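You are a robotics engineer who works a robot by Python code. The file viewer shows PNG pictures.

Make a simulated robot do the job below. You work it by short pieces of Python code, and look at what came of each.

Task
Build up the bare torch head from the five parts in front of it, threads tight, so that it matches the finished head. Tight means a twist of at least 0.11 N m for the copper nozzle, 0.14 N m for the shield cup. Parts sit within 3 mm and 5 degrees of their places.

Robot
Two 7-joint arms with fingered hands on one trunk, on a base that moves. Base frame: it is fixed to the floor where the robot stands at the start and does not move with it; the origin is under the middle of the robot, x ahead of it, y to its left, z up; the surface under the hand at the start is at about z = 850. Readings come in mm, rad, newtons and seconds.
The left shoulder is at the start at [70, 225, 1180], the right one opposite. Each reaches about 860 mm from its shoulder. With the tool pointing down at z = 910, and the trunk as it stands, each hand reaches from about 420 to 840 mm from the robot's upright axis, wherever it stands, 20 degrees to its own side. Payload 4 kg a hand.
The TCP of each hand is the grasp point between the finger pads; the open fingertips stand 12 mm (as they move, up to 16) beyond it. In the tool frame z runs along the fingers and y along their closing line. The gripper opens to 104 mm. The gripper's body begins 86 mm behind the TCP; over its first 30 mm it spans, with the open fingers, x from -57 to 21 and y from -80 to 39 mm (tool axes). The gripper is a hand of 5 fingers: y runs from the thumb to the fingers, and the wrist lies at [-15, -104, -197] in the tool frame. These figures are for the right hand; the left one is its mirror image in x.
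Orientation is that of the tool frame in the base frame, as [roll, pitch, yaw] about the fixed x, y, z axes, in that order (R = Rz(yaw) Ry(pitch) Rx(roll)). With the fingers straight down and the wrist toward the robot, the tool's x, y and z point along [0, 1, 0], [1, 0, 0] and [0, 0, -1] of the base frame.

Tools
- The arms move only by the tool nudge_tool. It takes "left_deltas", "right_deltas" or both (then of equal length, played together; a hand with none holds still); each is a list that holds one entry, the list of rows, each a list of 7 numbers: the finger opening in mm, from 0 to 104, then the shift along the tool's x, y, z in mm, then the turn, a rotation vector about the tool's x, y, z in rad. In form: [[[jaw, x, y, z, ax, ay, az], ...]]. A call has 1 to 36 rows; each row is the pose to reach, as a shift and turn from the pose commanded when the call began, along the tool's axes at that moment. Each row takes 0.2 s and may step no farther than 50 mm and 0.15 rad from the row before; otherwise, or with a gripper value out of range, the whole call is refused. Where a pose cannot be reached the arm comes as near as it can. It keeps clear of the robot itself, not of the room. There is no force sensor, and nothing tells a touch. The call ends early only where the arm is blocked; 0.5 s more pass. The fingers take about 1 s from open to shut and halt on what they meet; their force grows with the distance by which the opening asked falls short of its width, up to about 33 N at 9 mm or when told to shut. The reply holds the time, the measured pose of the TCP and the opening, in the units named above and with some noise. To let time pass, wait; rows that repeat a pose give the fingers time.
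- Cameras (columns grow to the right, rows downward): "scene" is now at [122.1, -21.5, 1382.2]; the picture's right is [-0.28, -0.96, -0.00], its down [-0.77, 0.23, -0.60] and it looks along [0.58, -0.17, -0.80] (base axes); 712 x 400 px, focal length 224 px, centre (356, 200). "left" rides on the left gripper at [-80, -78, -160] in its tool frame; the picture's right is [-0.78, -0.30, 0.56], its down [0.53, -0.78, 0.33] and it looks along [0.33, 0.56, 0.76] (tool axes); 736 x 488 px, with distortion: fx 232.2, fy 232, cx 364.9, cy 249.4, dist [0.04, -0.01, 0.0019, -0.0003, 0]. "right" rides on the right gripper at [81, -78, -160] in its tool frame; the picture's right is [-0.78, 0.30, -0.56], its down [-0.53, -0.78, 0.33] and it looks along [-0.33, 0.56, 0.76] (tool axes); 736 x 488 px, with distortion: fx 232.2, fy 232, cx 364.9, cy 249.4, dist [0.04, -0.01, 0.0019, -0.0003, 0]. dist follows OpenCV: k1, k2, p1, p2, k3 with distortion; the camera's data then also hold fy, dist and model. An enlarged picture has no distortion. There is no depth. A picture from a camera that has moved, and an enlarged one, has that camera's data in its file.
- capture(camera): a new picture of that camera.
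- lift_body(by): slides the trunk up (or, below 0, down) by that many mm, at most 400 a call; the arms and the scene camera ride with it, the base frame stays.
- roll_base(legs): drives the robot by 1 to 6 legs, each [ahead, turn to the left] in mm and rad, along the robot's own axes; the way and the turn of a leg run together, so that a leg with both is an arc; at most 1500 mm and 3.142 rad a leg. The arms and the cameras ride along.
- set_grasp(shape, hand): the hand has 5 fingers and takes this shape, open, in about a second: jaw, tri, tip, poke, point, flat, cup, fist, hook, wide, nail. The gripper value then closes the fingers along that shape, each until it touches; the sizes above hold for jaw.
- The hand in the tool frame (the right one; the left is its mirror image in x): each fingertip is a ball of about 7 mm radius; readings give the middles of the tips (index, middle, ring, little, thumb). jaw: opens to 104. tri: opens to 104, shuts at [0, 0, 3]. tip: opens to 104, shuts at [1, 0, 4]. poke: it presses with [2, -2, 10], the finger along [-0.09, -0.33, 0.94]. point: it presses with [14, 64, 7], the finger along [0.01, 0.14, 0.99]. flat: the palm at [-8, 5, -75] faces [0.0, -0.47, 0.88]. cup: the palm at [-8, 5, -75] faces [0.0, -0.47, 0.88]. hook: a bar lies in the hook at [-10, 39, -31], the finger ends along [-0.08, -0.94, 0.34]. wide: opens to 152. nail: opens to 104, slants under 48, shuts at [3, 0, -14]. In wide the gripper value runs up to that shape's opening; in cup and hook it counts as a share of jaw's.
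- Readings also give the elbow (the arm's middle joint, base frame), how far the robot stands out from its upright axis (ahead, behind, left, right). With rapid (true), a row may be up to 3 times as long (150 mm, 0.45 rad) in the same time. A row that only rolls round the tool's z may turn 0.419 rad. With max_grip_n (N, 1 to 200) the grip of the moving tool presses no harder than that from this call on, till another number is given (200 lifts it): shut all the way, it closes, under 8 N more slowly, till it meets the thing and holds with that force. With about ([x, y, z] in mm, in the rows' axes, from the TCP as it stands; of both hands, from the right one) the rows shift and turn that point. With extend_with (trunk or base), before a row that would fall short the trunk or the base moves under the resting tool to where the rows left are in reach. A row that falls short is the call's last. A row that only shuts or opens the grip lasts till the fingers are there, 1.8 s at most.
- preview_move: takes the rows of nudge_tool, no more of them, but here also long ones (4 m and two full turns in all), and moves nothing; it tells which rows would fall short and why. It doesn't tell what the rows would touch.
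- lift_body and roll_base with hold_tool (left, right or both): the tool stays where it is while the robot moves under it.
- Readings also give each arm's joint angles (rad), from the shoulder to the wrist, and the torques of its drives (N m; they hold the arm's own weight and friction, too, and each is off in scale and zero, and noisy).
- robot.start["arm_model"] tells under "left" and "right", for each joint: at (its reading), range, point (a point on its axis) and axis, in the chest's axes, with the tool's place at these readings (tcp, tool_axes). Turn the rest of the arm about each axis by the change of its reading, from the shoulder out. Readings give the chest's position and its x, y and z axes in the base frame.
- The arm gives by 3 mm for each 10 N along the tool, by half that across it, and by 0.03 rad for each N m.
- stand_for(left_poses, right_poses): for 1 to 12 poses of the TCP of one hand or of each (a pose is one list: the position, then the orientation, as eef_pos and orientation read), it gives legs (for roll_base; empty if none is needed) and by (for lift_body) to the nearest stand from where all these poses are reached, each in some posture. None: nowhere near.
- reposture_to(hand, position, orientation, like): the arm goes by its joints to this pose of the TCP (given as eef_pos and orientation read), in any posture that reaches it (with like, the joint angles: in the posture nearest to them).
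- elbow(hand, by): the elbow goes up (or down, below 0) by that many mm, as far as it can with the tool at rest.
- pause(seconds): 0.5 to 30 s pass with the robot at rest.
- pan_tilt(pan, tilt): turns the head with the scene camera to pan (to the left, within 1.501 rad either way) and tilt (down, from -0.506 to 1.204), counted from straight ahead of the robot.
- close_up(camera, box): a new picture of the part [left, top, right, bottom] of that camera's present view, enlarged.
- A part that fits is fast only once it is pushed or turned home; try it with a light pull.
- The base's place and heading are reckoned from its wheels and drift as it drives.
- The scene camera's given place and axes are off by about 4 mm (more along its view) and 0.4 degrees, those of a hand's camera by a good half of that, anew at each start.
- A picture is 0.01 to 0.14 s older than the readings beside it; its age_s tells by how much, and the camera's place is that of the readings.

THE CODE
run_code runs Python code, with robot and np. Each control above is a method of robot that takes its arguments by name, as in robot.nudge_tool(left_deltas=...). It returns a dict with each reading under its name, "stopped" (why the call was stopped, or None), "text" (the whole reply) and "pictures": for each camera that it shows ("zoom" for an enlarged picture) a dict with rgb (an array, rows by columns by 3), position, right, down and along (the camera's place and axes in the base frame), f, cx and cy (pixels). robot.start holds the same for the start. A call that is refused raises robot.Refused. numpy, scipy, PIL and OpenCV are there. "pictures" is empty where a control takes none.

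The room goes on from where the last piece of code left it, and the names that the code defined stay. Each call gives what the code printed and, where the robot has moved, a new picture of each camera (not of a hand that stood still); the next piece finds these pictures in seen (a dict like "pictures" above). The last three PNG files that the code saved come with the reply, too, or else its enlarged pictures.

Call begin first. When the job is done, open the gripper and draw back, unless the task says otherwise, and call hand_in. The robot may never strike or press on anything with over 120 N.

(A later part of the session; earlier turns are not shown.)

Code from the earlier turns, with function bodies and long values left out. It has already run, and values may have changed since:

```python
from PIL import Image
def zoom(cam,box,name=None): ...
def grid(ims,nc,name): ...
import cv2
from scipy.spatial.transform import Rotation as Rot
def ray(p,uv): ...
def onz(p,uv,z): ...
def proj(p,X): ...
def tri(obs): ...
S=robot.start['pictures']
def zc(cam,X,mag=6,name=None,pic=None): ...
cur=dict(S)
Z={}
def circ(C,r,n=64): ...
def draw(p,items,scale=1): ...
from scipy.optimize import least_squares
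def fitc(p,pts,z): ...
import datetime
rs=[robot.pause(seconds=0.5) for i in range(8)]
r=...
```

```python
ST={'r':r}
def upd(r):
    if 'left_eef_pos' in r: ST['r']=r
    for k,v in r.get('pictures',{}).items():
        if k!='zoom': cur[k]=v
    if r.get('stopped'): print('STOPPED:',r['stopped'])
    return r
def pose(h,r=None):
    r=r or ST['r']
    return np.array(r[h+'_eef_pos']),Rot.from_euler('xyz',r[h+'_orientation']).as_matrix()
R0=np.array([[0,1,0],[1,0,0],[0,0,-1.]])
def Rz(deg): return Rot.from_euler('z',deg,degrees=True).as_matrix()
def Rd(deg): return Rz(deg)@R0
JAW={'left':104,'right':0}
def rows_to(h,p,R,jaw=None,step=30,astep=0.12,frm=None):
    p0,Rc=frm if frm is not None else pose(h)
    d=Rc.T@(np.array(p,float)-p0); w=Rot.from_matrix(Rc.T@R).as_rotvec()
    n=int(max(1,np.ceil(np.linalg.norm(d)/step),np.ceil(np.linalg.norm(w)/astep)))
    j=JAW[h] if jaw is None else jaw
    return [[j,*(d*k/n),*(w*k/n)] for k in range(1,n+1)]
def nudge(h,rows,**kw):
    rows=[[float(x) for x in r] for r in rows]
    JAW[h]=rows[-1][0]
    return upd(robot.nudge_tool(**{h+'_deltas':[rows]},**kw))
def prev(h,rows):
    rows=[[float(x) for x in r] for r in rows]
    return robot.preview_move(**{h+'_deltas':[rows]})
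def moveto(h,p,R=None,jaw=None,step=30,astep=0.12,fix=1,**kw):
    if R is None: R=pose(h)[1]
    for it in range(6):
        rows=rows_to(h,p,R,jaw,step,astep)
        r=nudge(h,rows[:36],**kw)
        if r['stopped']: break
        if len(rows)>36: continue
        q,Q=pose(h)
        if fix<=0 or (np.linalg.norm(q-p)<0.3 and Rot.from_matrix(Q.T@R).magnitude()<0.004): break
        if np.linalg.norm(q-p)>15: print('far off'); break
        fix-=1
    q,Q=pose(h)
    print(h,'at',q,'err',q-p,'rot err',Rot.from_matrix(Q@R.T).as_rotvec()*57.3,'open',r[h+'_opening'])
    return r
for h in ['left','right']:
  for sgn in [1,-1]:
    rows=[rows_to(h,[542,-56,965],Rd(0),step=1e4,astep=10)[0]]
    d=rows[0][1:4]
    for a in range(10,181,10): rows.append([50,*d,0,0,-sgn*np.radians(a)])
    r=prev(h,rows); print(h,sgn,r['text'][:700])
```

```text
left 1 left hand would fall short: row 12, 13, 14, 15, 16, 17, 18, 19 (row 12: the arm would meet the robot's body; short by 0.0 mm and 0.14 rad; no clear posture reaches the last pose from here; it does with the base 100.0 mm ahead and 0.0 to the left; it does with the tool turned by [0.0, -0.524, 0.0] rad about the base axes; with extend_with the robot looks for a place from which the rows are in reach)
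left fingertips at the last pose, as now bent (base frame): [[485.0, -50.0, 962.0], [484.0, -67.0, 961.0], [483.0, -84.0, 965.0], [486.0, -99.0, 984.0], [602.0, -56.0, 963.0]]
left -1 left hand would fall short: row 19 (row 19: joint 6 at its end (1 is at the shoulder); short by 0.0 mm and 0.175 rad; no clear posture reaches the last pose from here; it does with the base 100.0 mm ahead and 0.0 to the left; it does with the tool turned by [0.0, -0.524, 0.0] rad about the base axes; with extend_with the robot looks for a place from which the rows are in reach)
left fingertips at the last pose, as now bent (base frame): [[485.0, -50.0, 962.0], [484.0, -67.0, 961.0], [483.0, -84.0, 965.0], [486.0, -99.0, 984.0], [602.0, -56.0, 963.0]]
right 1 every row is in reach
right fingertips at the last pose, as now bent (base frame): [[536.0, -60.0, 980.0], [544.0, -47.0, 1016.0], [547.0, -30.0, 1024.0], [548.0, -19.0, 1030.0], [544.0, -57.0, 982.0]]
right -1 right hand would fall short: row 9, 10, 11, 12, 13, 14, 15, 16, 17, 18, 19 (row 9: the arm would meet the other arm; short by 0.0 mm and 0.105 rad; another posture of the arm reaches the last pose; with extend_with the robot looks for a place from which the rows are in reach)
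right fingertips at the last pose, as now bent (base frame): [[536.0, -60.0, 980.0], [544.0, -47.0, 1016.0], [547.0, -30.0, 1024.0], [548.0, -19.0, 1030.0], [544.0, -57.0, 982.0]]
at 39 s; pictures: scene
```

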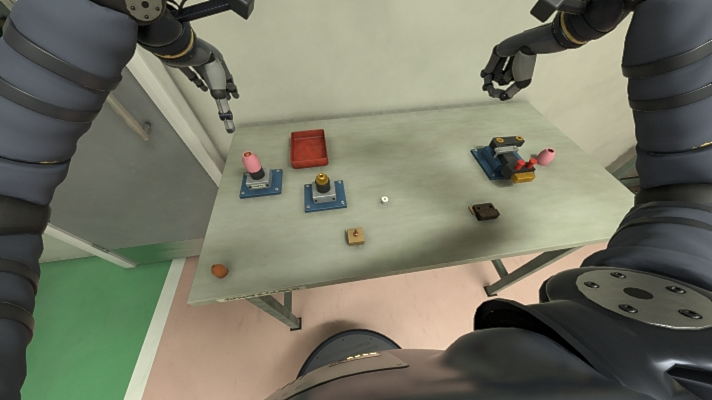

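```python
def short(t): 
    return t.split('\n')[0][:230]
def canreach(h,p,R):
    rows=rows_to(h,p,R,step=150,astep=0.4)
    return short(prev(h,rows)['text'])
for nm,h,p in [('elec','right',[386,-98,885]),('white','right',[476,-214,863]),('cup','right',[482,-783,870]),('noz','left',[388,231,868]),('ring','left',[770,144,862])]:
    for ps in ([-60,-30,0,45,90] if h=='right' else [30,0,-45,-90]):
        print(nm,ps,canreach(h,p,Rd(ps)))
CAMT={'left':np.array([-80,-78,-160.]),'right':np.array([81,-78,-160.])}
def Rt(psi,tilt): return Rz(psi)@Rot.from_euler('y',-tilt,degrees=True).as_matrix()@R0
def obs_pose(h,cam,psi,tilt):
    R=Rt(psi,tilt); return np.array(cam)-R@CAMT[h],R
for cam,psi,tilt in [([400,60,1050],-16,45),([400,60,1050],-16,30),([400,60,1050],-30,30),([420,80,1070],-30,15)]:
    p,R=obs_pose('left',cam,psi,tilt); print(p,canreach('left',p,R))
```

```text
elec -60 every row is in reach
elec -30 every row is in reach
elec 0 right hand would fall short: row 2, 3 (row 2: joint 4 at its end (1 is at the shoulder); short by 12.0 mm and 0.0 rad; another posture of the arm reaches the last pose; with extend_with the robot looks for a place from which the r
elec 45 every row is in reach
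elec 90 every row is in reach
white -60 every row is in reach
white -30 every row is in reach
white 0 every row is in reach
white 45 every row is in reach
white 90 every row is in reach
cup -60 every row is in reach
cup -30 every row is in reach
cup 0 right hand would fall short: row 4 (row 4: the arm is stretched; short by 21.0 mm and 0.0 rad; no clear posture reaches the last pose from here; it does with the base 200.0 mm ahead and 0.0 to the left; it does with the tool turne
cup 45 right hand would fall short: row 4 (row 4: the arm is stretched; short by 101.0 mm and 0.175 rad; no clear posture reaches the last pose from here; with extend_with the robot looks for a place from which the rows are in reach)
cup 90 right hand would fall short: row 3, 4 (row 3: the arm is stretched; short by 40.0 mm and 0.122 rad; no clear posture reaches the last pose from here; with extend_with the robot looks for a place from which the rows are in reach)
noz 30 every row is in reach
noz 0 every row is in reach
noz -45 every row is in reach
noz -90 every row is in reach
ring 30 every row is in reach
ring 0 every row is in reach
ring -45 left hand would fall short: row 3 (row 3: the arm is stretched; short by 9.0 mm and 0.017 rad; the last pose is in reach with the trunk moved by -50.0 mm; with extend_with the robot looks for a place from which the rows are in rea
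ring -90 left hand would fall short: row 4 (row 4: the arm is stretched; short by 75.0 mm and 0.332 rad; no clear posture reaches the last pose from here; it does with the base 200.0 mm ahead and 0.0 to the left; with extend_with the robot
[583.82  90.51 992.02] every row is in reach
[563.89  96.23 950.44] every row is in reach
[567.78  55.51 950.44] every row is in reach
[561.11  90.91 935.64] every row is in reach
at 39 s; pictures: scene
```

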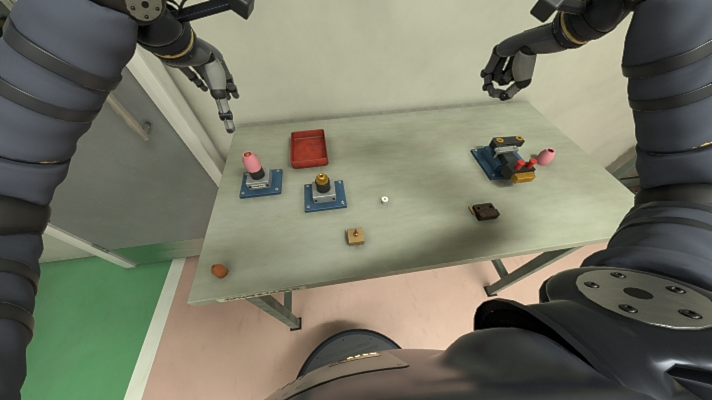

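```python
moveto('left',[700,190,1060],Rd(0))
p=upd(robot.capture(camera='left'))['pictures']['left']
a=zc('left',[648,120,965],6)
b=zc('left',[770,144,855],6)
Z['fin1']=a;Z['ring1']=b
moveto('left',[660,150,1060],Rd(0))
p=upd(robot.capture(camera='left'))['pictures']['left']
c=zc('left',[648,120,965],6);Z['fin2']=c
d=zc('left',[542,-56,940],6);Z['head2']=d
grid([a['rgb'],b['rgb'],c['rgb'],d['rgb']],2,'g1.png')
```

```text
left at [ 699.8  190.3 1060.9] err [-0.2  0.3  0.9] rot err [-0.    0.09  0.01] open 103.6
left at [ 660.6  151.6 1061.4] err [0.6 1.6 1.4] rot err [0.23 0.32 0.07] open 103.6
at 43 s; pictures: scene, left, g1.png
```

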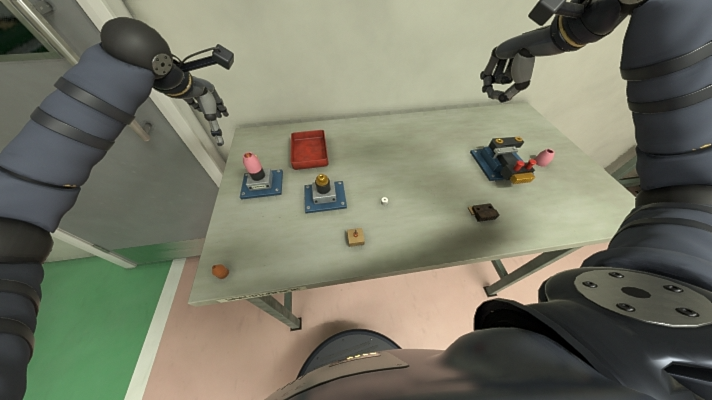

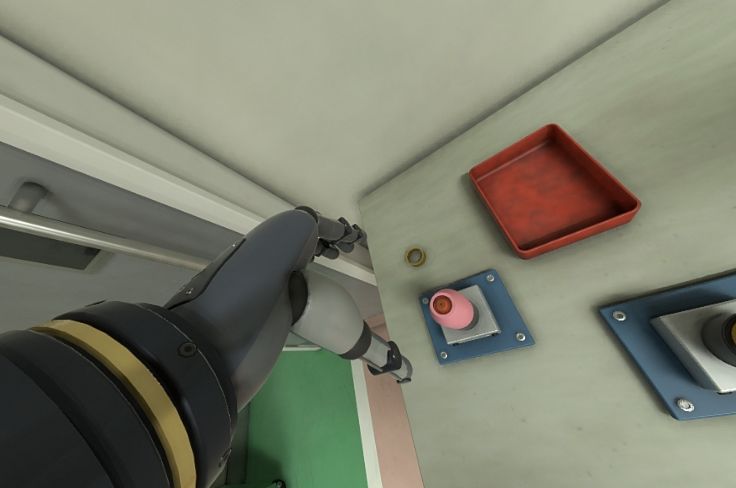

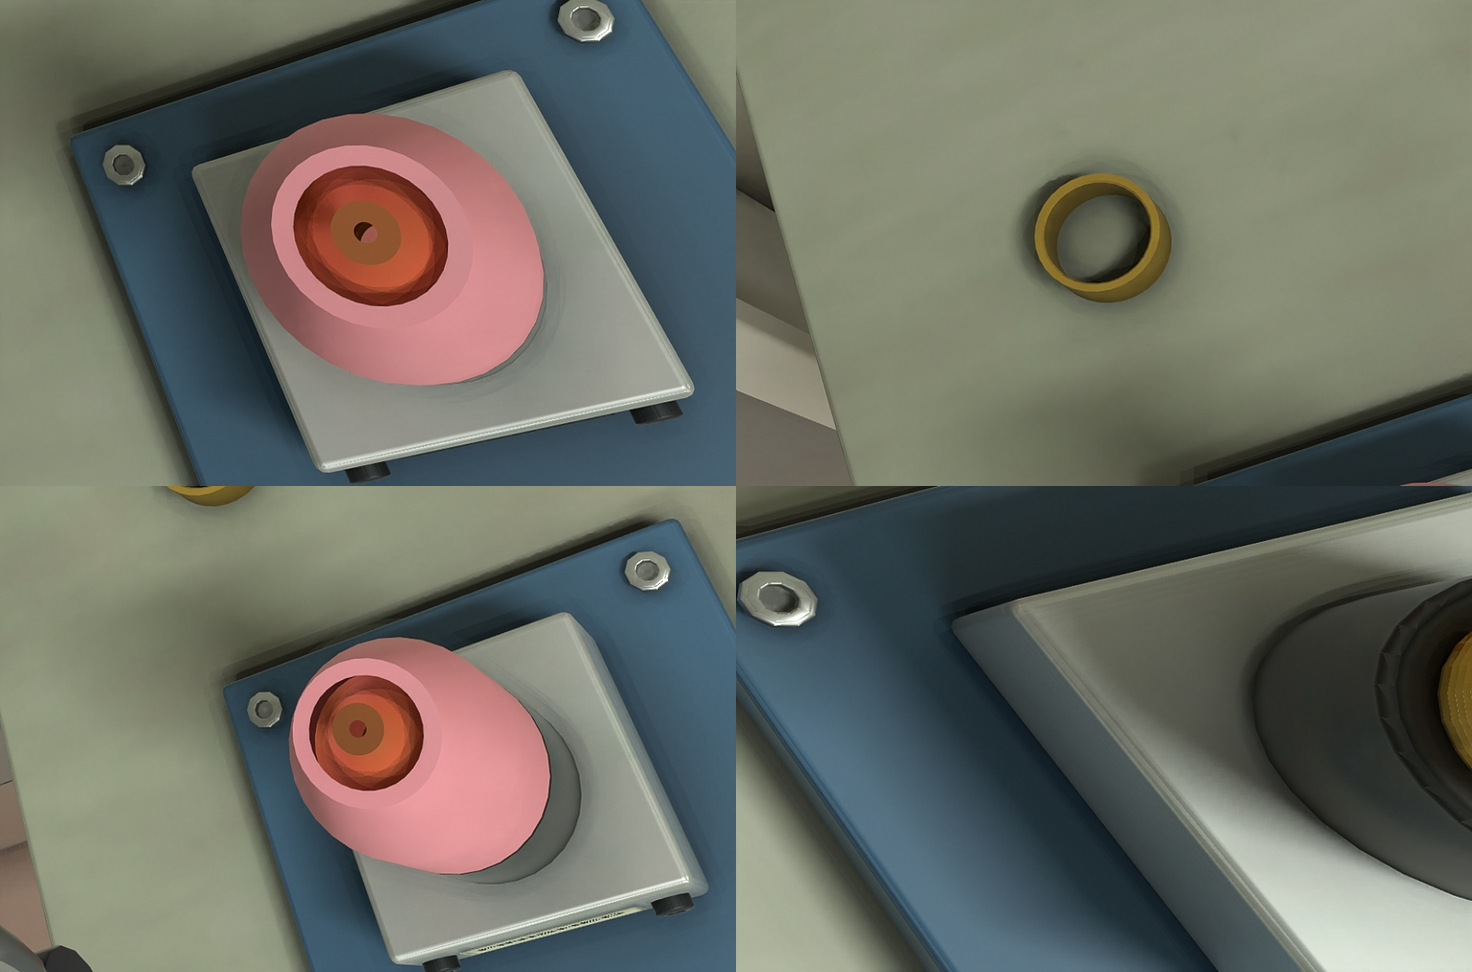

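```python
from scipy import ndimage as ndi
bolts=[tri([(Z['fin1'],(124,164)),(Z['fin2'],(263,223))])[0], tri([(Z['fin1'],(585,19)),(Z['fin2'],(647,84))])[0]]
print(bolts)
zb=860
B=[onz(Z['head_l'],(807-736,214),zb),onz(Z['head_l'],(1234-736,69),zb),onz(S['left'],(625,316),zb),onz(S['left'],(537,336),zb),
   onz(Z['fin1'],(124,164),zb),onz(Z['fin1'],(585,19),zb),onz(S['left'],(454,303),zb),onz(S['left'],(406,319),zb)]
B=np.array(B);print(B)
def find_bolt(p,X):
    im=p['rgb'].astype(float); uv=proj(p,X)[0]
    H,W=im.shape[:2]
    ring=proj(p,circ(X,4.2)); area=cv2.contourArea(ring.astype(np.float32))
    bl=(im[...,2]-im[...,0])/(im.sum(2)+30)
    m=ndi.gaussian_filter(bl,0.8)<0.075
    m=ndi.binary_fill_holes(ndi.binary_opening(m,iterations=1))
    lab,n=ndi.label(m); best=None
    for i,sl in enumerate(ndi.find_objects(lab)):
        mm=lab[sl]==i+1; a=mm.sum()
        if not 0.6*area<a<1.7*area: continue
        if sl[0].start==0 or sl[1].start==0 or sl[0].stop==H or sl[1].stop==W: continue
        c=np.array(ndi.center_of_mass(mm))[::-1]+[sl[1].start,sl[0].start]
        d=np.linalg.norm(c-uv)
        if d<3.0*np.sqrt(area) and (best is None or d<best[0]): best=(d,c,a/area)
    return best
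CAL=[]
def collect(cam):
    p0=upd(robot.capture(camera=cam))['pictures'][cam]
    H,W=p0['rgb'].shape[:2]; out=[]
    for i,X in enumerate(B):
        uv=proj(p0,X)[0]
        if (X-p0['position'])@p0['along']<50 or not(15<uv[0]<W-15 and 15<uv[1]<H-15): continue
        z=zc(cam,X,6); b=find_bolt(z,X)
        if b is not None:
            CAL.append(dict(cam=cam,i=i,p={k:v for k,v in z.items() if k!='rgb'},uv=b[1])); out.append((i,round(b[2],2),np.round(onz(z,b[1],zb)-X,1)[:2].tolist()))
    print(cam,out)
collect('left');collect('scene');collect('right')
```

```text
[array([694.92, 163.8 , 855.  ]), array([681.  ,  64.95, 855.06])]
[[ 588.55  -14.14  860.  ]
 [ 574.9  -111.8   860.  ]
 [ 496.96 -100.37  860.  ]
 [ 510.66   -2.63  860.  ]
 [ 694.72  162.29  860.  ]
 [ 680.89   64.87  860.  ]
 [ 602.6    77.15  860.  ]
 [ 616.4   174.34  860.  ]]
left [(0, np.float64(1.38), [-2.0, -0.6]), (3, np.float64(1.49), [-1.5, -1.4]), (4, np.float64(1.41), [-2.3, 0.5]), (5, np.float64(1.38), [-2.1, 0.8]), (6, np.float64(1.35), [-1.2, -0.7]), (7, np.float64(1.35), [-1.6, -0.7])]
scene []
right [(1, np.float64(1.55), [2.5, 7.1]), (2, np.float64(1.5), [2.8, 6.6])]
at 43 s; pictures: 121_zoom.png, 122_zoom.png, 123_zoom.png
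```

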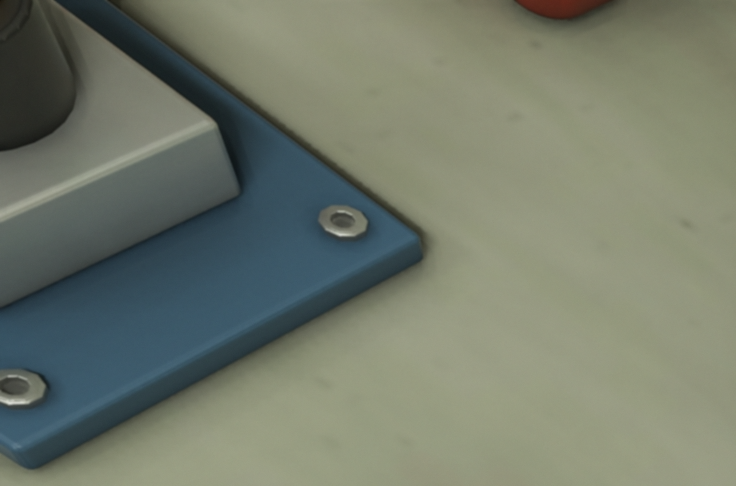

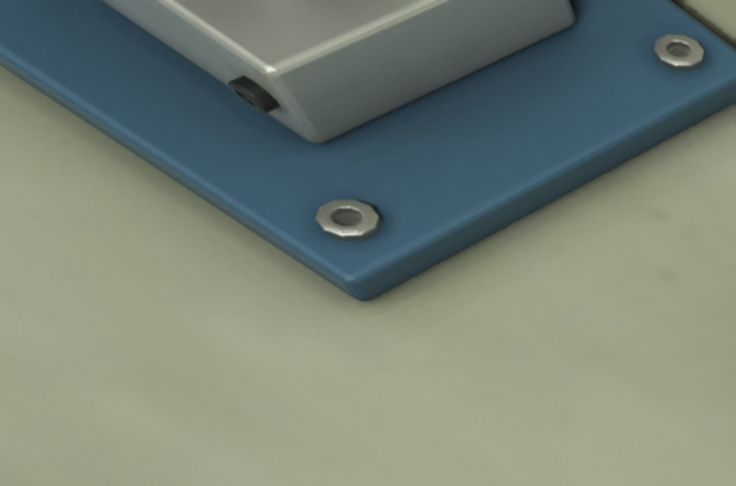

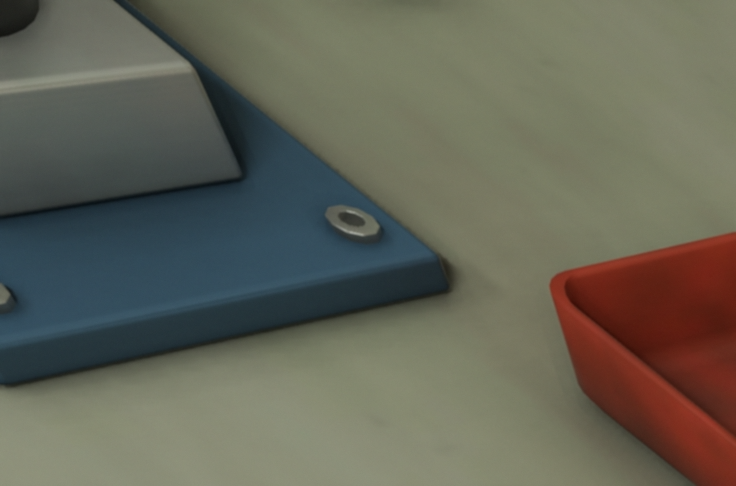

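```python
def find_bolt(p,X):
    im=p['rgb'].astype(float); uv=proj(p,X)[0]
    H,W=im.shape[:2]
    ring=proj(p,circ(X,5.0)); area=cv2.contourArea(ring.astype(np.float32))
    bl=(im[...,2]-im[...,0])/(im.sum(2)+30)
    m=ndi.gaussian_filter(bl,0.8)<0.075
    m=ndi.binary_fill_holes(ndi.binary_opening(m,iterations=1))
    lab,n=ndi.label(m); best=None
    for i,sl in enumerate(ndi.find_objects(lab)):
        mm=lab[sl]==i+1; a=mm.sum()
        if not 0.8*area<a<1.3*area: continue
        if sl[0].start==0 or sl[1].start==0 or sl[0].stop==H or sl[1].stop==W: continue
        c=np.array(ndi.center_of_mass(mm))[::-1]+[sl[1].start,sl[0].start]
        d=np.linalg.norm(c-uv)
        if d<1.5*np.sqrt(area) and (best is None or d<best[0]): best=(d,c,float(a/area))
    return best
def nopic(): Image.fromarray(np.zeros((8,8,3),np.uint8)).save('n.png')
for p,psi,tilt in [([640,130,1050],-30,0),([600,150,1050],-60,0),([600,100,1120],-90,0),([560,60,1050],0,0),([580,0,1060],30,0),([580,60,1050],-20,30),([560,150,1060],-50,30),([520,120,1100],0,20)]:
    moveto('left',p,Rt(psi,tilt),fix=0); robot.pause(seconds=0.5); collect('left')
moveto('left',[520,260,1120],Rd(0),fix=0)
nopic()
```

```text
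left at [ 638.5  127.6 1048.2] err [-1.5 -2.4 -1.8] rot err [-0.35 -0.03 -0.13] open 103.6
left [(0, 0.99, [-0.7, -0.9]), (2, 0.97, [-0.7, -1.6]), (3, 0.98, [-0.5, -1.5]), (4, 1.02, [-0.8, 0.5]), (5, 0.99, [-0.7, 0.4]), (6, 0.95, [0.1, -0.8]), (7, 0.96, [-0.1, -0.7])]
left at [ 598.   150.8 1048.8] err [-2.   0.8 -1.2] rot err [-0.22 -0.26  0.08] open 103.6
left [(0, 1.05, [-3.7, -0.9]), (2, 1.02, [-3.4, -1.5]), (3, 1.0, [-3.2, -1.4]), (4, 1.05, [-3.7, 0.2]), (5, 1.02, [-3.8, 0.4]), (6, 0.99, [-2.8, -1.0]), (7, 0.97, [-2.9, -0.9])]
left at [ 601.5   99.5 1122.2] err [ 1.5 -0.5  2.2] rot err [ 0.21  0.11 -0.17] open 103.6
left [(0, 1.02, [-2.4, -0.4]), (2, 1.01, [-2.1, -1.1]), (3, 0.99, [-2.1, -1.1]), (4, 1.02, [-2.9, 0.9]), (5, 1.0, [-2.6, 1.0]), (6, 0.99, [-1.6, -0.4]), (7, 0.96, [-1.8, -0.2])]
left at [ 559.8   60.1 1049.3] err [-0.2  0.1 -0.7] rot err [-0.    0.21  0.18] open 103.6
left [(0, 0.97, [-0.1, -0.5]), (1, 0.96, [-0.2, -0.2]), (2, 0.94, [0.2, -0.8]), (3, 0.94, [0.2, -1.1]), (5, 1.02, [-0.6, 0.5]), (6, 0.98, [0.5, -0.8]), (7, 1.03, [0.2, -0.9])]
left at [ 581.4   -0.7 1060.1] err [ 1.4 -0.7  0.1] rot err [-0.    0.24  0.09] open 103.6
left [(0, 0.95, [2.3, 0.9]), (1, 0.92, [2.4, 1.3]), (2, 0.93, [2.8, 0.7]), (3, 0.95, [2.8, 0.1]), (5, 1.01, [2.0, 1.9]), (6, 0.99, [2.9, 0.4]), (7, 1.03, [2.5, 0.1])]
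left at [ 579.2   58.7 1048.9] err [-0.8 -1.3 -1.1] rot err [ 0.21 -0.26 -0.39] open 103.6
left [(0, 1.01, [1.6, -0.8]), (2, 0.94, [1.3, -1.2]), (3, 0.94, [1.6, -1.1]), (5, 1.08, [2.3, 0.4]), (6, 1.02, [2.6, -0.8]), (7, 1.08, [2.9, -0.2])]
left at [ 558.9  150.6 1061.4] err [-1.1  0.6  1.4] rot err [-0.33 -0.05  0.34] open 103.6
left [(0, 1.13, [-1.1, -2.8]), (2, 1.03, [-1.4, -3.8]), (3, 1.02, [-1.1, -3.3]), (5, 1.09, [-0.6, -1.4]), (6, 1.04, [-0.1, -2.6]), (7, 1.04, [-0.1, -1.8])]
left at [ 520.5  122.  1099. ] err [ 0.5  2.  -1. ] rot err [0.17 0.14 0.01] open 103.6
left [(0, 1.01, [1.5, -0.2]), (1, 0.98, [1.3, -0.0]), (2, 0.94, [1.7, -0.4]), (3, 0.95, [1.8, -0.6]), (5, 1.05, [1.7, 0.8]), (6, 1.0, [2.3, -0.4]), (7, 1.04, [2.3, -0.3])]
left at [ 520.1  258.4 1121.2] err [ 0.1 -1.6  1.2] rot err [-0.29  0.03 -0.22] open 103.6
at 63 s; pictures: scene, left, n.png
```

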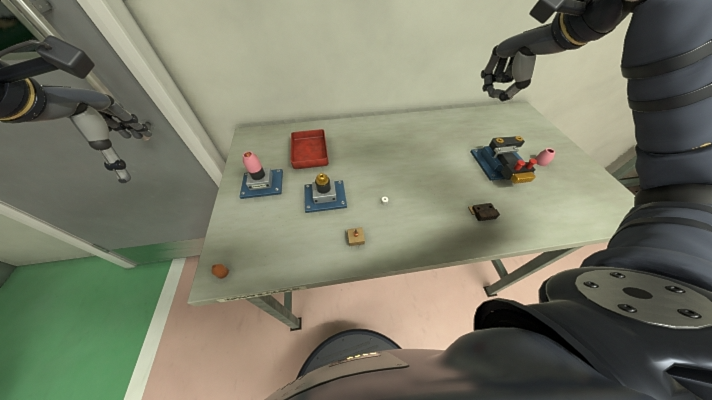

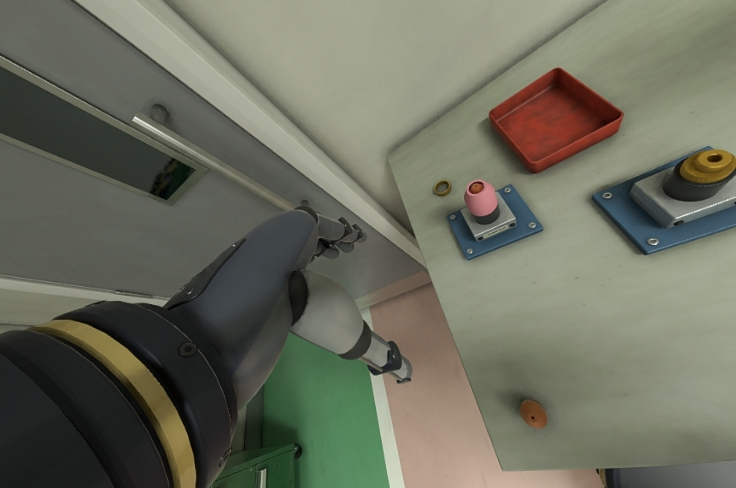

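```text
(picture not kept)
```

```python
upd(robot.set_grasp(shape='tri',hand='right')); JAW['right']=60
for p,psi,tilt in [([520,-220,1080],0,0),([560,-120,1050],0,0),([560,-120,1050],35,0),([580,-80,1050],70,0),([580,-60,1080],100,0),([620,-20,1060],30,0),([580,-100,1060],30,30),([560,-120,1060],60,25),([560,-60,1060],-25,0)]:
    moveto('right',p,Rt(psi,tilt),fix=0); robot.pause(seconds=0.5); collect('right')
moveto('right',[480,-200,1060],Rd(45),fix=0)
nopic()
```

```text
right at [ 519.5 -220.2 1080. ] err [-0.5 -0.2  0. ] rot err [-0.06  0.09 -0.05] open 59.4
right [(0, 1.08, [0.9, 6.1]), (1, 1.05, [0.8, 6.1]), (2, 1.01, [1.1, 5.4]), (3, 1.04, [0.9, 5.5]), (5, 1.15, [0.9, 7.7]), (6, 1.1, [1.5, 6.3]), (7, 1.17, [1.4, 7.2])]
right at [ 562.  -119.8 1051.1] err [2.  0.2 1.1] rot err [-0.06  0.09 -0.05] open 59.4
right [(0, 1.05, [2.3, 4.7]), (1, 1.04, [2.5, 4.7]), (2, 1.01, [2.7, 3.9]), (3, 1.0, [2.5, 4.0]), (5, 1.1, [2.3, 6.6]), (6, 1.04, [3.0, 5.1]), (7, 1.11, [2.6, 6.0])]
right at [ 558.6 -121.2 1049.6] err [-1.4 -1.2 -0.4] rot err [ 0.26 -0.07  0.25] open 59.4
right [(0, 1.06, [2.2, 6.2]), (1, 1.02, [2.2, 6.4]), (2, 0.98, [2.7, 5.6]), (3, 1.0, [2.4, 5.5]), (5, 1.12, [1.8, 7.7]), (6, 1.06, [2.6, 6.3]), (7, 1.12, [2.4, 6.7])]
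right at [ 580.9  -76.5 1049.4] err [ 0.9  3.5 -0.6] rot err [-0.07 -0.28 -0.14] open 59.4
right [(0, 1.04, [-0.4, 5.8]), (1, 0.99, [-0.1, 6.1]), (2, 0.97, [0.3, 5.4]), (3, 1.0, [0.0, 5.1]), (5, 1.1, [-1.2, 6.8]), (6, 1.06, [-0.1, 5.4]), (7, 1.1, [-0.8, 5.2])]
right at [ 579.7  -61.3 1080.5] err [-0.3 -1.3  0.5] rot err [0.19 0.09 0.18] open 59.4
right [(0, 1.05, [-2.2, 4.7]), (1, 1.0, [-1.9, 5.0]), (2, 1.0, [-1.7, 4.3]), (3, 1.03, [-1.9, 4.0]), (5, 1.09, [-2.8, 5.7])]
right at [ 619.3  -19.8 1059.5] err [-0.7  0.2 -0.5] rot err [-0.07  0.   -0.08] open 59.4
right [(0, 1.04, [0.1, 4.8]), (1, 1.03, [0.3, 4.9]), (2, 1.01, [0.6, 3.9]), (3, 0.99, [0.3, 3.9]), (5, 1.06, [-0.3, 6.4]), (6, 1.02, [0.6, 4.9]), (7, 1.06, [0.1, 5.3])]
right at [ 580.4 -100.9 1060.2] err [ 0.4 -0.9  0.2] rot err [-0.29  0.16 -0.31] open 59.4
right [(1, 1.02, [4.3, 5.8]), (3, 1.0, [3.4, 6.2]), (5, 1.17, [4.7, 9.8]), (6, 1.11, [4.6, 8.3]), (7, 1.17, [4.2, 10.1])]
right at [ 559.1 -120.7 1060.9] err [-0.9 -0.7  0.9] rot err [ 0.1  -0.32  0.17] open 59.4
right [(1, 1.02, [0.2, 7.7]), (2, 0.97, [0.4, 6.9]), (3, 1.04, [-0.1, 6.9]), (5, 1.19, [-1.0, 9.0]), (6, 1.13, [-0.2, 7.6])]
right at [ 561.3  -58.5 1059.8] err [ 1.3  1.5 -0.2] rot err [-0.09  0.08 -0.14] open 59.4
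right [(0, 1.04, [2.6, 1.2]), (1, 1.06, [2.7, 1.5]), (2, 1.05, [3.0, 0.8]), (3, 1.02, [2.9, 0.4]), (5, 1.07, [2.7, 2.8]), (6, 1.0, [3.3, 1.3]), (7, 1.03, [2.9, 1.8])]
right at [ 479.8 -200.6 1060.3] err [-0.2 -0.6  0.3] rot err [ 0.27 -0.02  0.1 ] open 59.4
at 88 s; pictures: scene, right, n.png
```

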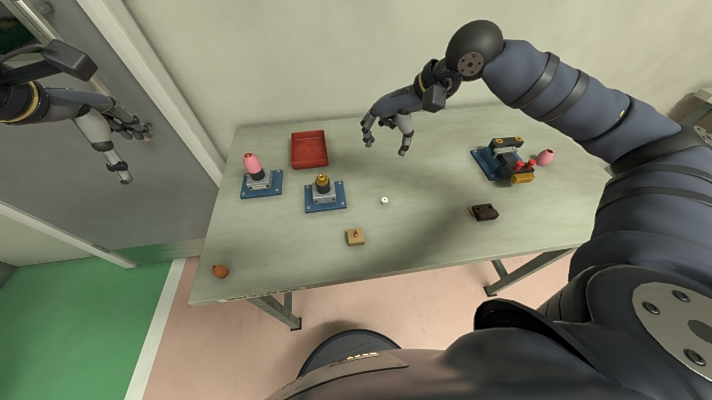

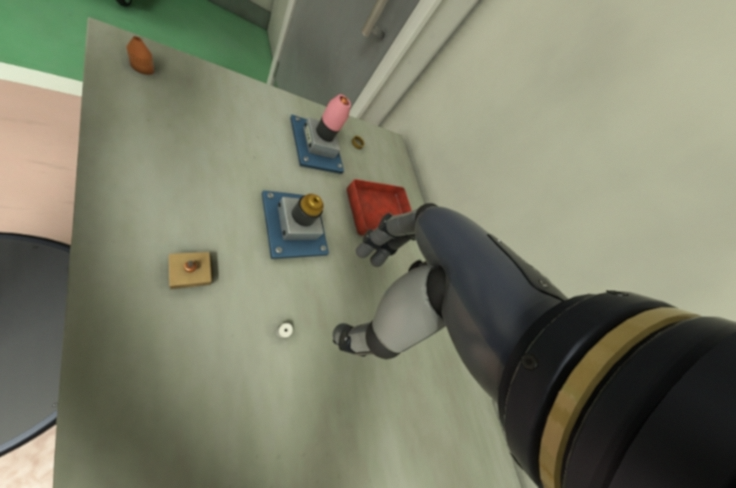

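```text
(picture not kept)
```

```python
robot.pause(seconds=0.5);collect('scene')
def corr(p,c):
    A=np.stack([p['right'],p['down'],p['along']],1)
    q=dict(p); q['position']=np.array(p['position'])+A@c[:3]
    A2=A@Rot.from_rotvec(c[3:6]*1e-3).as_matrix()
    q['right'],q['down'],q['along']=A2[:,0],A2[:,1],A2[:,2]
    return q
cams=['left','right','scene']
def resid(x,pr=True):
    P=x[:24].reshape(8,3); out=[]
    for o in CAL:
        k=cams.index(o['cam']); q=corr(o['p'],x[24+6*k:30+6*k])
        dep=(P[o['i']]-q['position'])@q['along']
        out+=list((proj(q,P[o['i']])[0]-o['uv'])*dep/q['f']/0.3)
    if pr:
        out+=list(x[24:36]/np.tile([2.5,2.5,2.5,4,4,4],2))+list(x[36:42]/[4,4,6,7,7,7])
    return np.array(out)
s=least_squares(resid,np.r_[B.ravel(),np.zeros(18)])
print(s.x[:24].reshape(8,3)); print(s.x[24:].reshape(3,6))
e=resid(s.x,False).reshape(-1,2)*0.3
for c in cams:
    m=np.array([o['cam']==c for o in CAL]); 
    if m.any(): print(c,m.sum(),np.sqrt((e[m]**2).mean()),np.abs(e[m]).max())
sd=np.sqrt(np.diag(np.linalg.inv(s.jac.T@s.jac)));print(sd[24:].reshape(3,6))
CC={c:s.x[24+6*k:30+6*k] for k,c in enumerate(cams)}
B=s.x[:24].reshape(8,3)
print(B[:4].mean(0),B[4:].mean(0))
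nopic()
```

```text
scene []
[[ 587.65  -11.94  864.99]
 [ 574.47 -108.54  864.3 ]
 [ 497.37  -98.03  864.68]
 [ 510.68   -1.31  865.2 ]
 [ 691.46  164.44  866.37]
 [ 678.97   67.84  864.86]
 [ 602.05   78.47  864.97]
 [ 615.32  174.9   865.  ]]
[[-3.53  0.18 -0.51 -3.6   0.72 -2.85]
 [-1.12  2.85 -2.37  1.82  7.44  0.31]
 [ 0.    0.    0.    0.    0.    0.  ]]
left 60 0.7215340049145037 1.7003784048227952
right 59 0.8051258879157313 2.4995744038374976
[[0.33 0.38 0.2  0.83 0.81 0.68]
 [0.29 0.4  0.22 0.94 0.75 0.52]
 [4.   4.   6.   7.   7.   7.  ]]
[542.54 -54.95 864.8 ] [646.95 121.41 865.3 ]
at 88 s; pictures: scene, n.png
```

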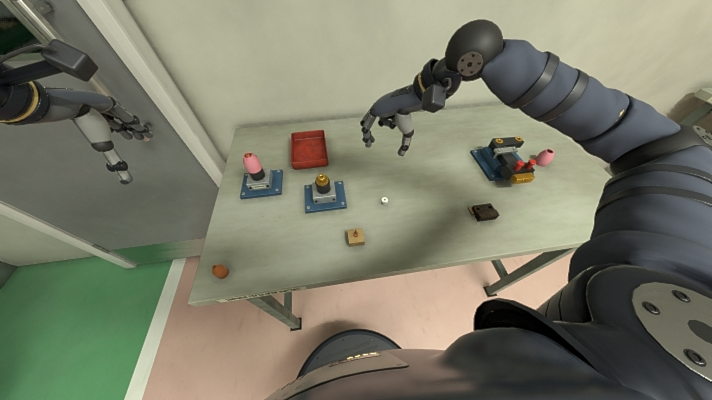

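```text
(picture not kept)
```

```python
def resid2(x,pr=True):
    P=x[:24].reshape(8,3); out=[]
    for o in CAL:
        k=cams.index(o['cam']); q=corr(o['p'],x[24+6*k:30+6*k])
        if k<2: q['position']=q['position']+(x[42:45] if k==0 else -x[42:45])
        dep=(P[o['i']]-q['position'])@q['along']
        out+=list((proj(q,P[o['i']])[0]-o['uv'])*dep/q['f']/0.3)
    if pr:
        out+=list(x[24:36]/np.tile([2.5,2.5,2.5,4,4,4],2))+list(x[36:42]/[4,4,6,7,7,7])+list(x[42:45]/3)
    return np.array(out)
s2=least_squares(resid2,np.r_[s.x,0,0,0])
print(s2.x[:24].reshape(8,3)); print(s2.x[24:42].reshape(3,6),s2.x[42:])
e=resid2(s2.x,False).reshape(-1,2)*0.3
print(np.sqrt((e**2).mean()))
last=None
for o,ee in zip(CAL,e):
    key=tuple(np.round(o['p']['position']))
    if key!=last: print('\n',o['cam'],np.array(key),end=' ')
    last=key; print(np.round(ee,1),end='')
z=zc('scene',[595,30,865],4); Image.fromarray(draw(z,[(b,5) for b in B],2)).save('g1.png')
```

```text
[[ 587.66  -11.94  865.53]
 [ 574.7  -108.45  864.23]
 [ 497.6   -98.04  865.  ]
 [ 510.8    -1.45  865.55]
 [ 691.14  164.29  867.03]
 [ 678.83   67.8   865.29]
 [ 601.99   78.33  865.39]
 [ 615.16  174.65  865.54]]
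[[-3.12 -0.26  0.27 -5.22  0.24 -2.64]
 [-0.87  3.31 -2.9   3.71  7.72  0.45]
 [ 0.    0.    0.    0.   -0.   -0.  ]] [-0.31 -0.12  0.83]
0.7493305426037562

 left [ 582.   69. 1220.] [-0.6 -0.9][-1. -1.][-0.4 -0.8][-0.1 -1.2][-0.3 -1.1][-0.2 -1.5]
 right [ 376. -327. 1305.] [-0.6 -0.3][-0.7 -0.6]
 left [ 531.   98. 1208.] [1.4 0.4][1.  0.9][1.4 0.5][0.9 0.6][1.1 0.2][1.3 0.3][1.1 0.2]
 left [ 490.  177. 1208.] [-1.1 -0.2][-1.1  0.5][-1.  -0.2][-1.  -0.4][-1.1 -0.3][-1.  -0.3][-1.  -0.6]
 left [ 523.  175. 1281.] [1.  0.1][1.4 0.4][1.2 0.2][ 0.9 -0. ][ 0.8 -0. ][1. 0.][ 0.8 -0.2]
 left [ 483.  -21. 1209.] [-0.3 -0.4][-0.6 -0. ][-0.5 -0.2][-0.3 -0.4][-0.5 -0.8][-0.3 -0.6][-0.5 -0.8]
 left [ 554. -109. 1219.] [-0.1  1.1][0.1 1.1][0.  1.2][-0.3  1.1][-0.2  0.6][-0.4  0.7][-0.8  0.3]
 left [ 413.   34. 1147.] [0.1 0.3][-0.   0.5][0.4 0.2][0.1 0.6][0.3 0.4][0.3 0.5]
 left [ 402.  211. 1160.] [-1. -0.][-1.7  1.1][-1.3  0.1][-0.6 -0.2][-0.7 -0.2][-0.3 -1. ]
 left [ 393.   38. 1222.] [ 0.6 -0.2][0.2 0.4][0.6 0. ][ 0.8 -0.2][ 0.5 -0.2][ 0.6 -0.3][ 0.5 -0.4]
 right [ 441. -138. 1240.] [ 1.4 -1. ][ 1.5 -1. ][ 1.9 -1.1][ 1.8 -1.1][ 1.3 -0.5][ 1.5 -0.8][ 1.5 -0.5]
 right [ 483.  -40. 1211.] [0.4 0.2][0.3 0.2][0.6 0.4][0.3 0.4][0.3 0.4][0.2 0.3][0.2 0.3]
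 right [ 449. -100. 1209.] [-0.8  0.5][-0.5  0.9][-0.7  1.2][-1.1  0.6][-0.9  0.5][-1.   0.4][-1.3  0.4]
 right [ 478. -123. 1209.] [-0.4 -0.3][-0.4  0.2][-0.9  0.3][-0.8 -0.3][-0.4 -0.4][-0.5 -0.5][-0.6 -0.6]
 right [ 514. -154. 1240.] [-0.  -0.7][-0.  -0.3][-0.3 -0.2][-0.3 -0.6][-0.2 -0.7]
 right [ 512.   10. 1220.] [0.7 0. ][ 0.8 -0.3][0.8 0.3][0.6 0.2][ 0.5 -0. ][0.6 0.1][0.5 0.1]
 right [ 412. -105. 1162.] [-0.5  0.5][-0.2  0.3][-0.7  0.9][-0.6  0.7][-0.6  0.9]
 right [ 419. -199. 1170.] [ 1.4 -0.1][ 1.4 -0.2][ 1.4 -0.7][ 1.2 -0.5][ 1.3 -0.6]
 right [ 525.   46. 1219.] [-1.   0.3][-1.2  0.1][-0.5  0.5][-0.9  0.8][-1.6  0.1][-1.5  0.4][-2.5  0.3]
at 88 s; pictures: g1.png
```

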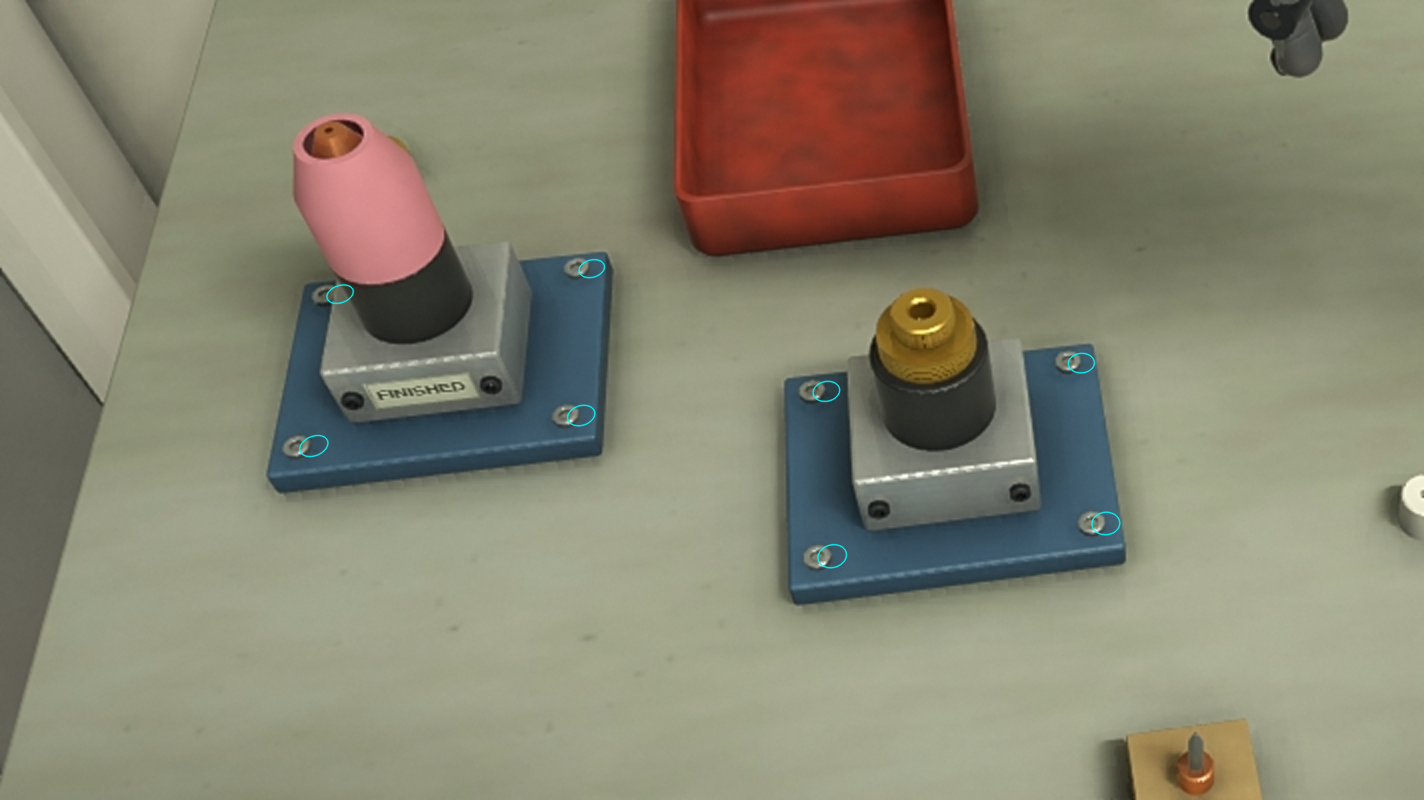

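```python
uvs=np.array([(811,391),(1068,361),(1091,523),(817,556),(324,295),(576,267),(564,415),(295,446)])/2-0.25
f=lambda c: np.r_[(proj(corr(z,c),B)-uvs).ravel()/0.7, c/[4,4,6,7,7,7]]
ss=least_squares(f,np.zeros(6));CC['scene']=ss.x;print(ss.x,np.abs(ss.fun).max())
def zc(cam,X,mag=6,name=None,fresh=False):
    if fresh: upd(robot.capture(camera=cam))
    p0=corr(cur[cam],CC[cam])
    uv=proj(p0,X)[0]
    H,W=p0['rgb'].shape[:2]
    w=W/mag/2;h=H/mag/2
    u=min(max(uv[0],w),W-w);v=min(max(uv[1],h),H-h)
    q=corr(zoom(cam,[u-w,v-h,u+w,v+h],name),CC[cam]); q['cam']=cam; q['r']=ST['r']
    return q
def look(cam,X,mag=6): return zc(cam,X,mag,fresh=True)
upd(robot.set_grasp(shape='fist',hand='left'))
moveto('right',[450,-150,980],Rd(30),fix=0)
p,R=obs_pose('left',[380,40,1040],-40,45);print(p)
print(canreach('left',p,R))
moveto('left',p,R,fix=0)
ims=[]
for sh,j in [('tri',12),('tip',12),('nail',12)]:
    upd(robot.set_grasp(shape=sh,hand='right')); r=nudge('right',[[j,0,0,0,0,0,0]]*2); print(r['right_fingertips'])
    X=pose('right')[0]+[0,0,10]
    ims+=[look('left',X,5)['rgb'],look('right',X,5)['rgb']]
grid(ims,2,'g1.png')
```

```text
[3.61 0.44 2.64 0.34 1.87 1.81] 0.9032678216225101
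right at [ 449.6 -150.7  979.5] err [-0.4 -0.7 -0.5] rot err [-0.12 -0.24  0.15] open 59.4
[560.34  -6.89 982.02]
every row is in reach
left at [561.8  -6.7 981.6] err [ 1.46  0.19 -0.42] rot err [-0.04 -0.05 -0.04] open 0.0
[[8.7, 13.3, 3.8], [-9.0, 12.9, 4.6], [-25.2, -6.9, -56.4], [-36.3, -8.3, -62.2], [0.2, -13.2, 3.2]]
[[1.1, 13.7, 3.7], [-8.3, -4.3, -47.0], [-25.2, -6.9, -56.4], [-36.3, -8.3, -62.2], [-0.1, -14.2, 3.7]]
[[3.7, 12.8, -12.8], [-8.3, -4.3, -47.0], [-25.2, -6.9, -56.4], [-36.3, -8.3, -62.2], [3.3, -14.1, -15.6]]
at 105 s; pictures: scene, right, left, g1.png
```

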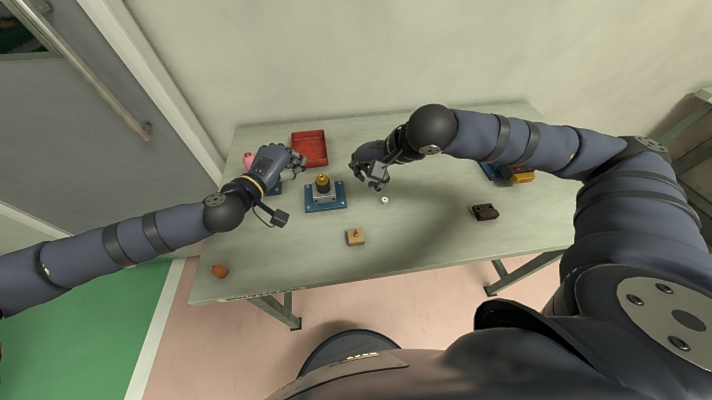

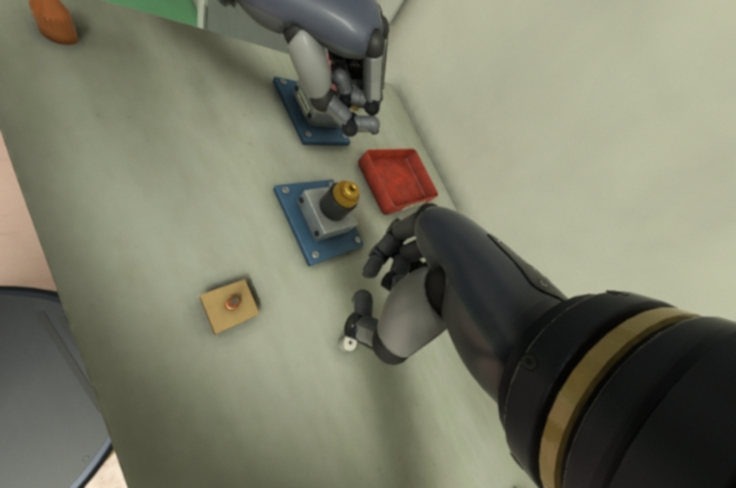

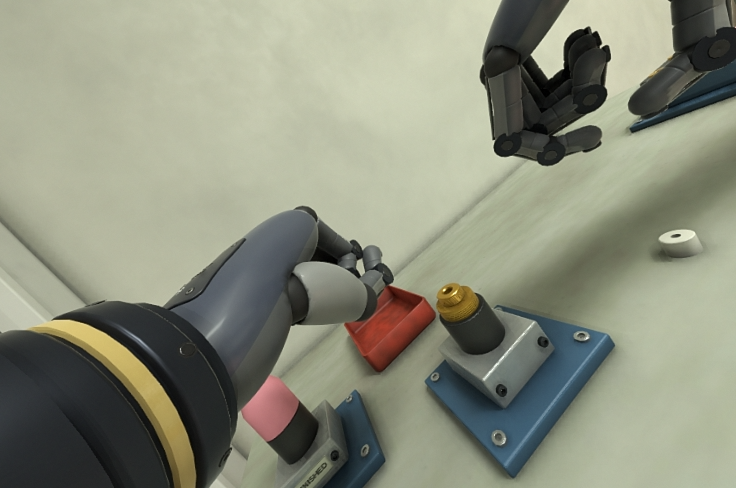

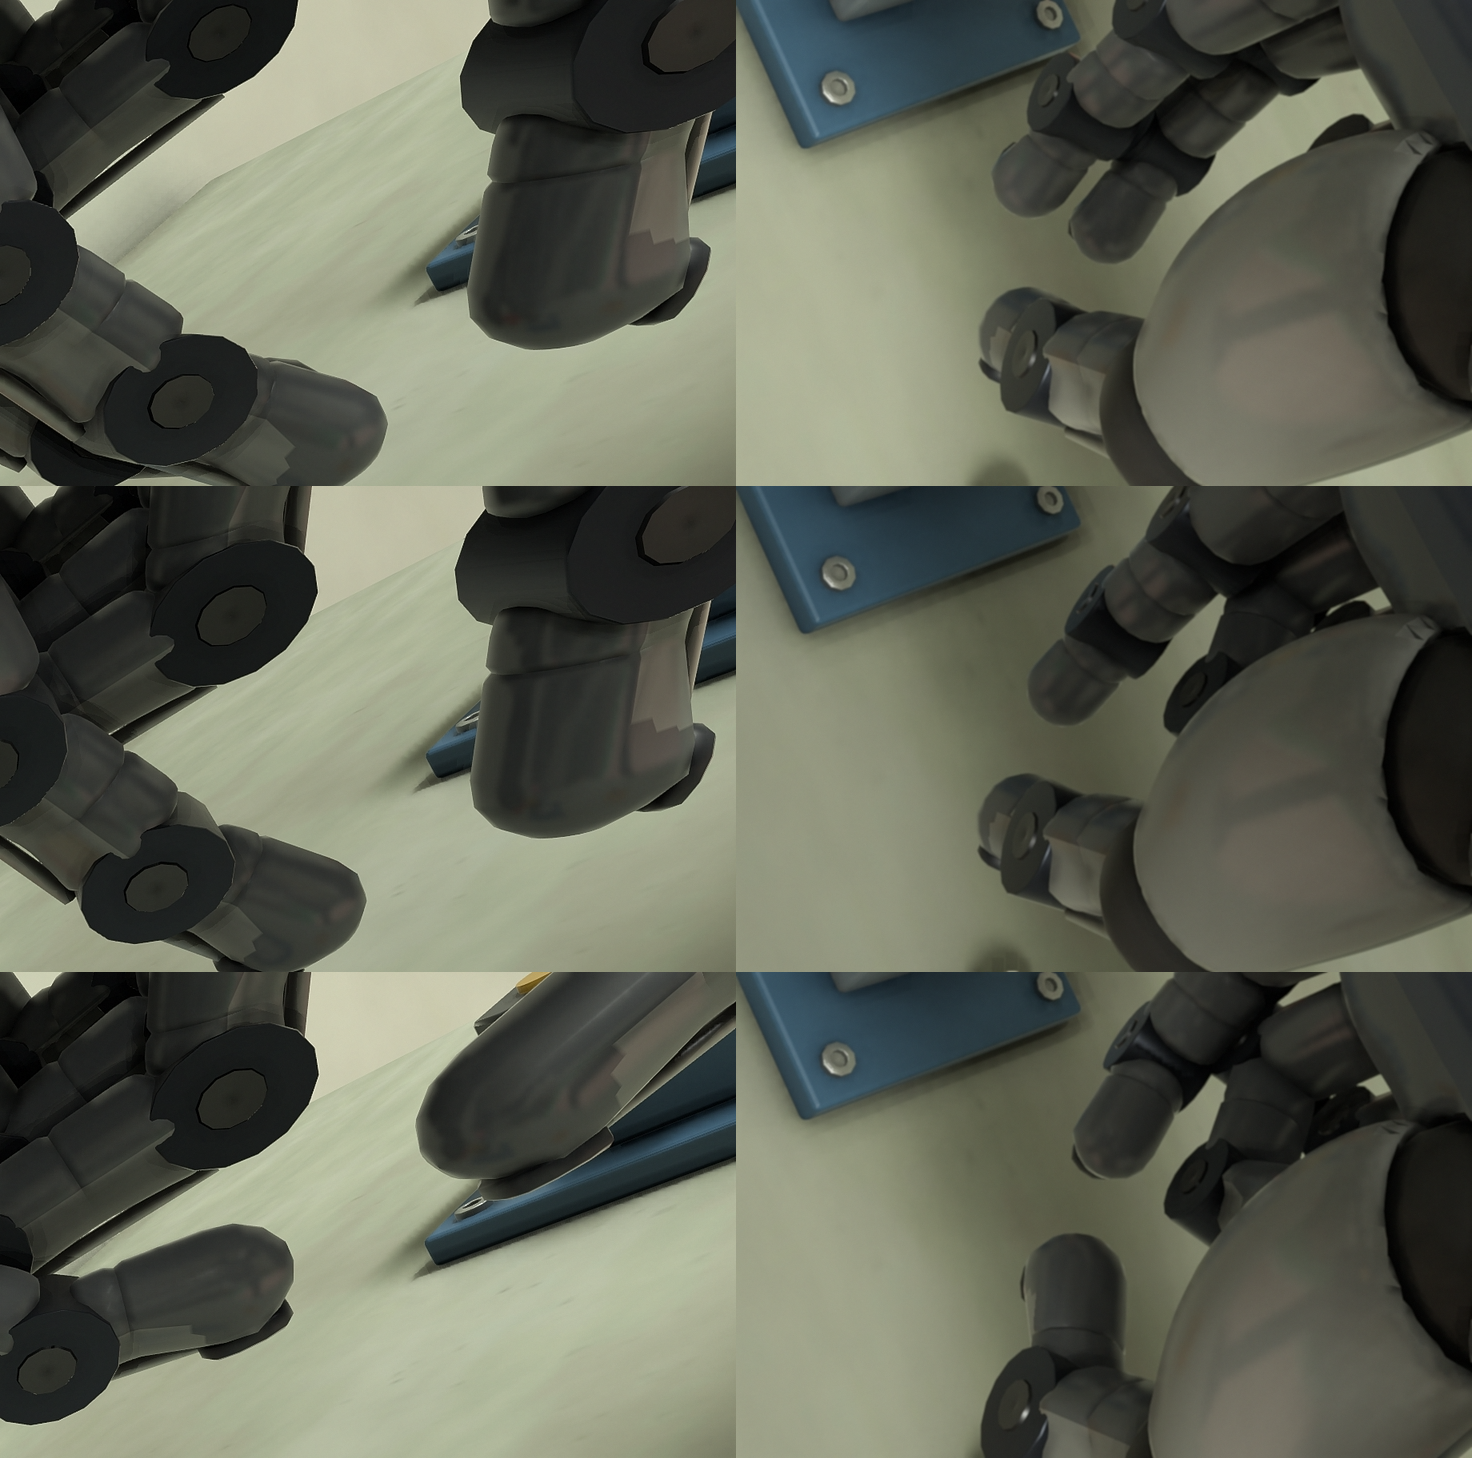

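```python
def upright(p,X,ppm=8,size=(480,480)):
    X=np.array(X,float); a=X-p['position']; d=np.linalg.norm(a); a/=d
    rt=np.cross(a,[0,0,1.]); rt/=np.linalg.norm(rt); dn=np.cross(a,rt)
    W,H=size; f=ppm*d
    K2=np.array([[f,0,W/2],[0,f,H/2],[0,0,1]]); K1=np.array([[p['f'],0,p['cx']],[0,p.get('fy',p['f']),p['cy']],[0,0,1]])
    Hm=K2@np.array([rt,dn,a])@np.array([p['right'],p['down'],p['along']]).T@np.linalg.inv(K1)
    q=dict(position=p['position'],right=rt,down=dn,along=a,f=f,cx=W/2,cy=H/2,cam=p.get('cam'),r=p.get('r'))
    q['rgb']=cv2.warpPerspective(p['rgb'],Hm,size,flags=cv2.INTER_CUBIC)
    return q
def bright(im,g=0.75): return (255*(im/255.)**g).astype(np.uint8)
def view(cam,X,ppm=8,size=(560,560),fresh=True):
    if fresh: upd(robot.capture(camera=cam))
    p0=corr(cur[cam],CC[cam]); 
    q=upright(dict(p0,dist=None),X,ppm,size)
    d=np.linalg.norm(np.array(X)-p0['position'])
    cs=np.array([np.array(X)+q['right']*sx*size[0]/2/ppm+q['down']*sy*size[1]/2/ppm for sx in(-1,1) for sy in(-1,1)])
    uv=proj(p0,cs); H,W=p0['rgb'].shape[:2]
    lo=np.clip(uv.min(0),0,[W-20,H-20]); hi=np.clip(uv.max(0),lo+20,[W,H])
    z=corr(zoom(cam,[float(lo[0]),float(lo[1]),float(hi[0]),float(hi[1])]),CC[cam]); z['cam']=cam; z['r']=ST['r']
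    q=upright(z,X,ppm,size); q['rgb']=bright(q['rgb']); return q
moveto('left',[500,80,1040],Rt(-50,25),fix=0)
moveto('right',[400,-150,980],Rd(45),fix=0)
p,R=obs_pose('left',[330,70,1030],-55,30);print(p)
print(canreach('left',p,R))
moveto('left',p,R,fix=0)
E=np.array([386,-100,880.])
V={}
V['el']=view('left',E,9);V['er']=view('right',E,9);V['hl']=view('left',[542.5,-55,935],9);V['hr']=view('right',[542.5,-55,935],9)
grid([V[k]['rgb'] for k in ['el','er','hl','hr']],2,'g1.png')
```

```text
left at [ 498.4   81.  1040.5] err [-1.6  1.   0.5] rot err [-0.18 -0.08  0.11] open 0.0
right at [ 399.7 -148.8  981.3] err [-0.3  1.2  1.3] rot err [-0.1   0.35 -0.07] open 12.6
[480.16  -4.98 930.44]
every row is in reach
left at [479.3  -7.  930.4] err [-0.86 -2.02 -0.04] rot err [ 0.14  0.1  -0.05] open 0.0
at 109 s; pictures: scene, right, left, g1.png
```

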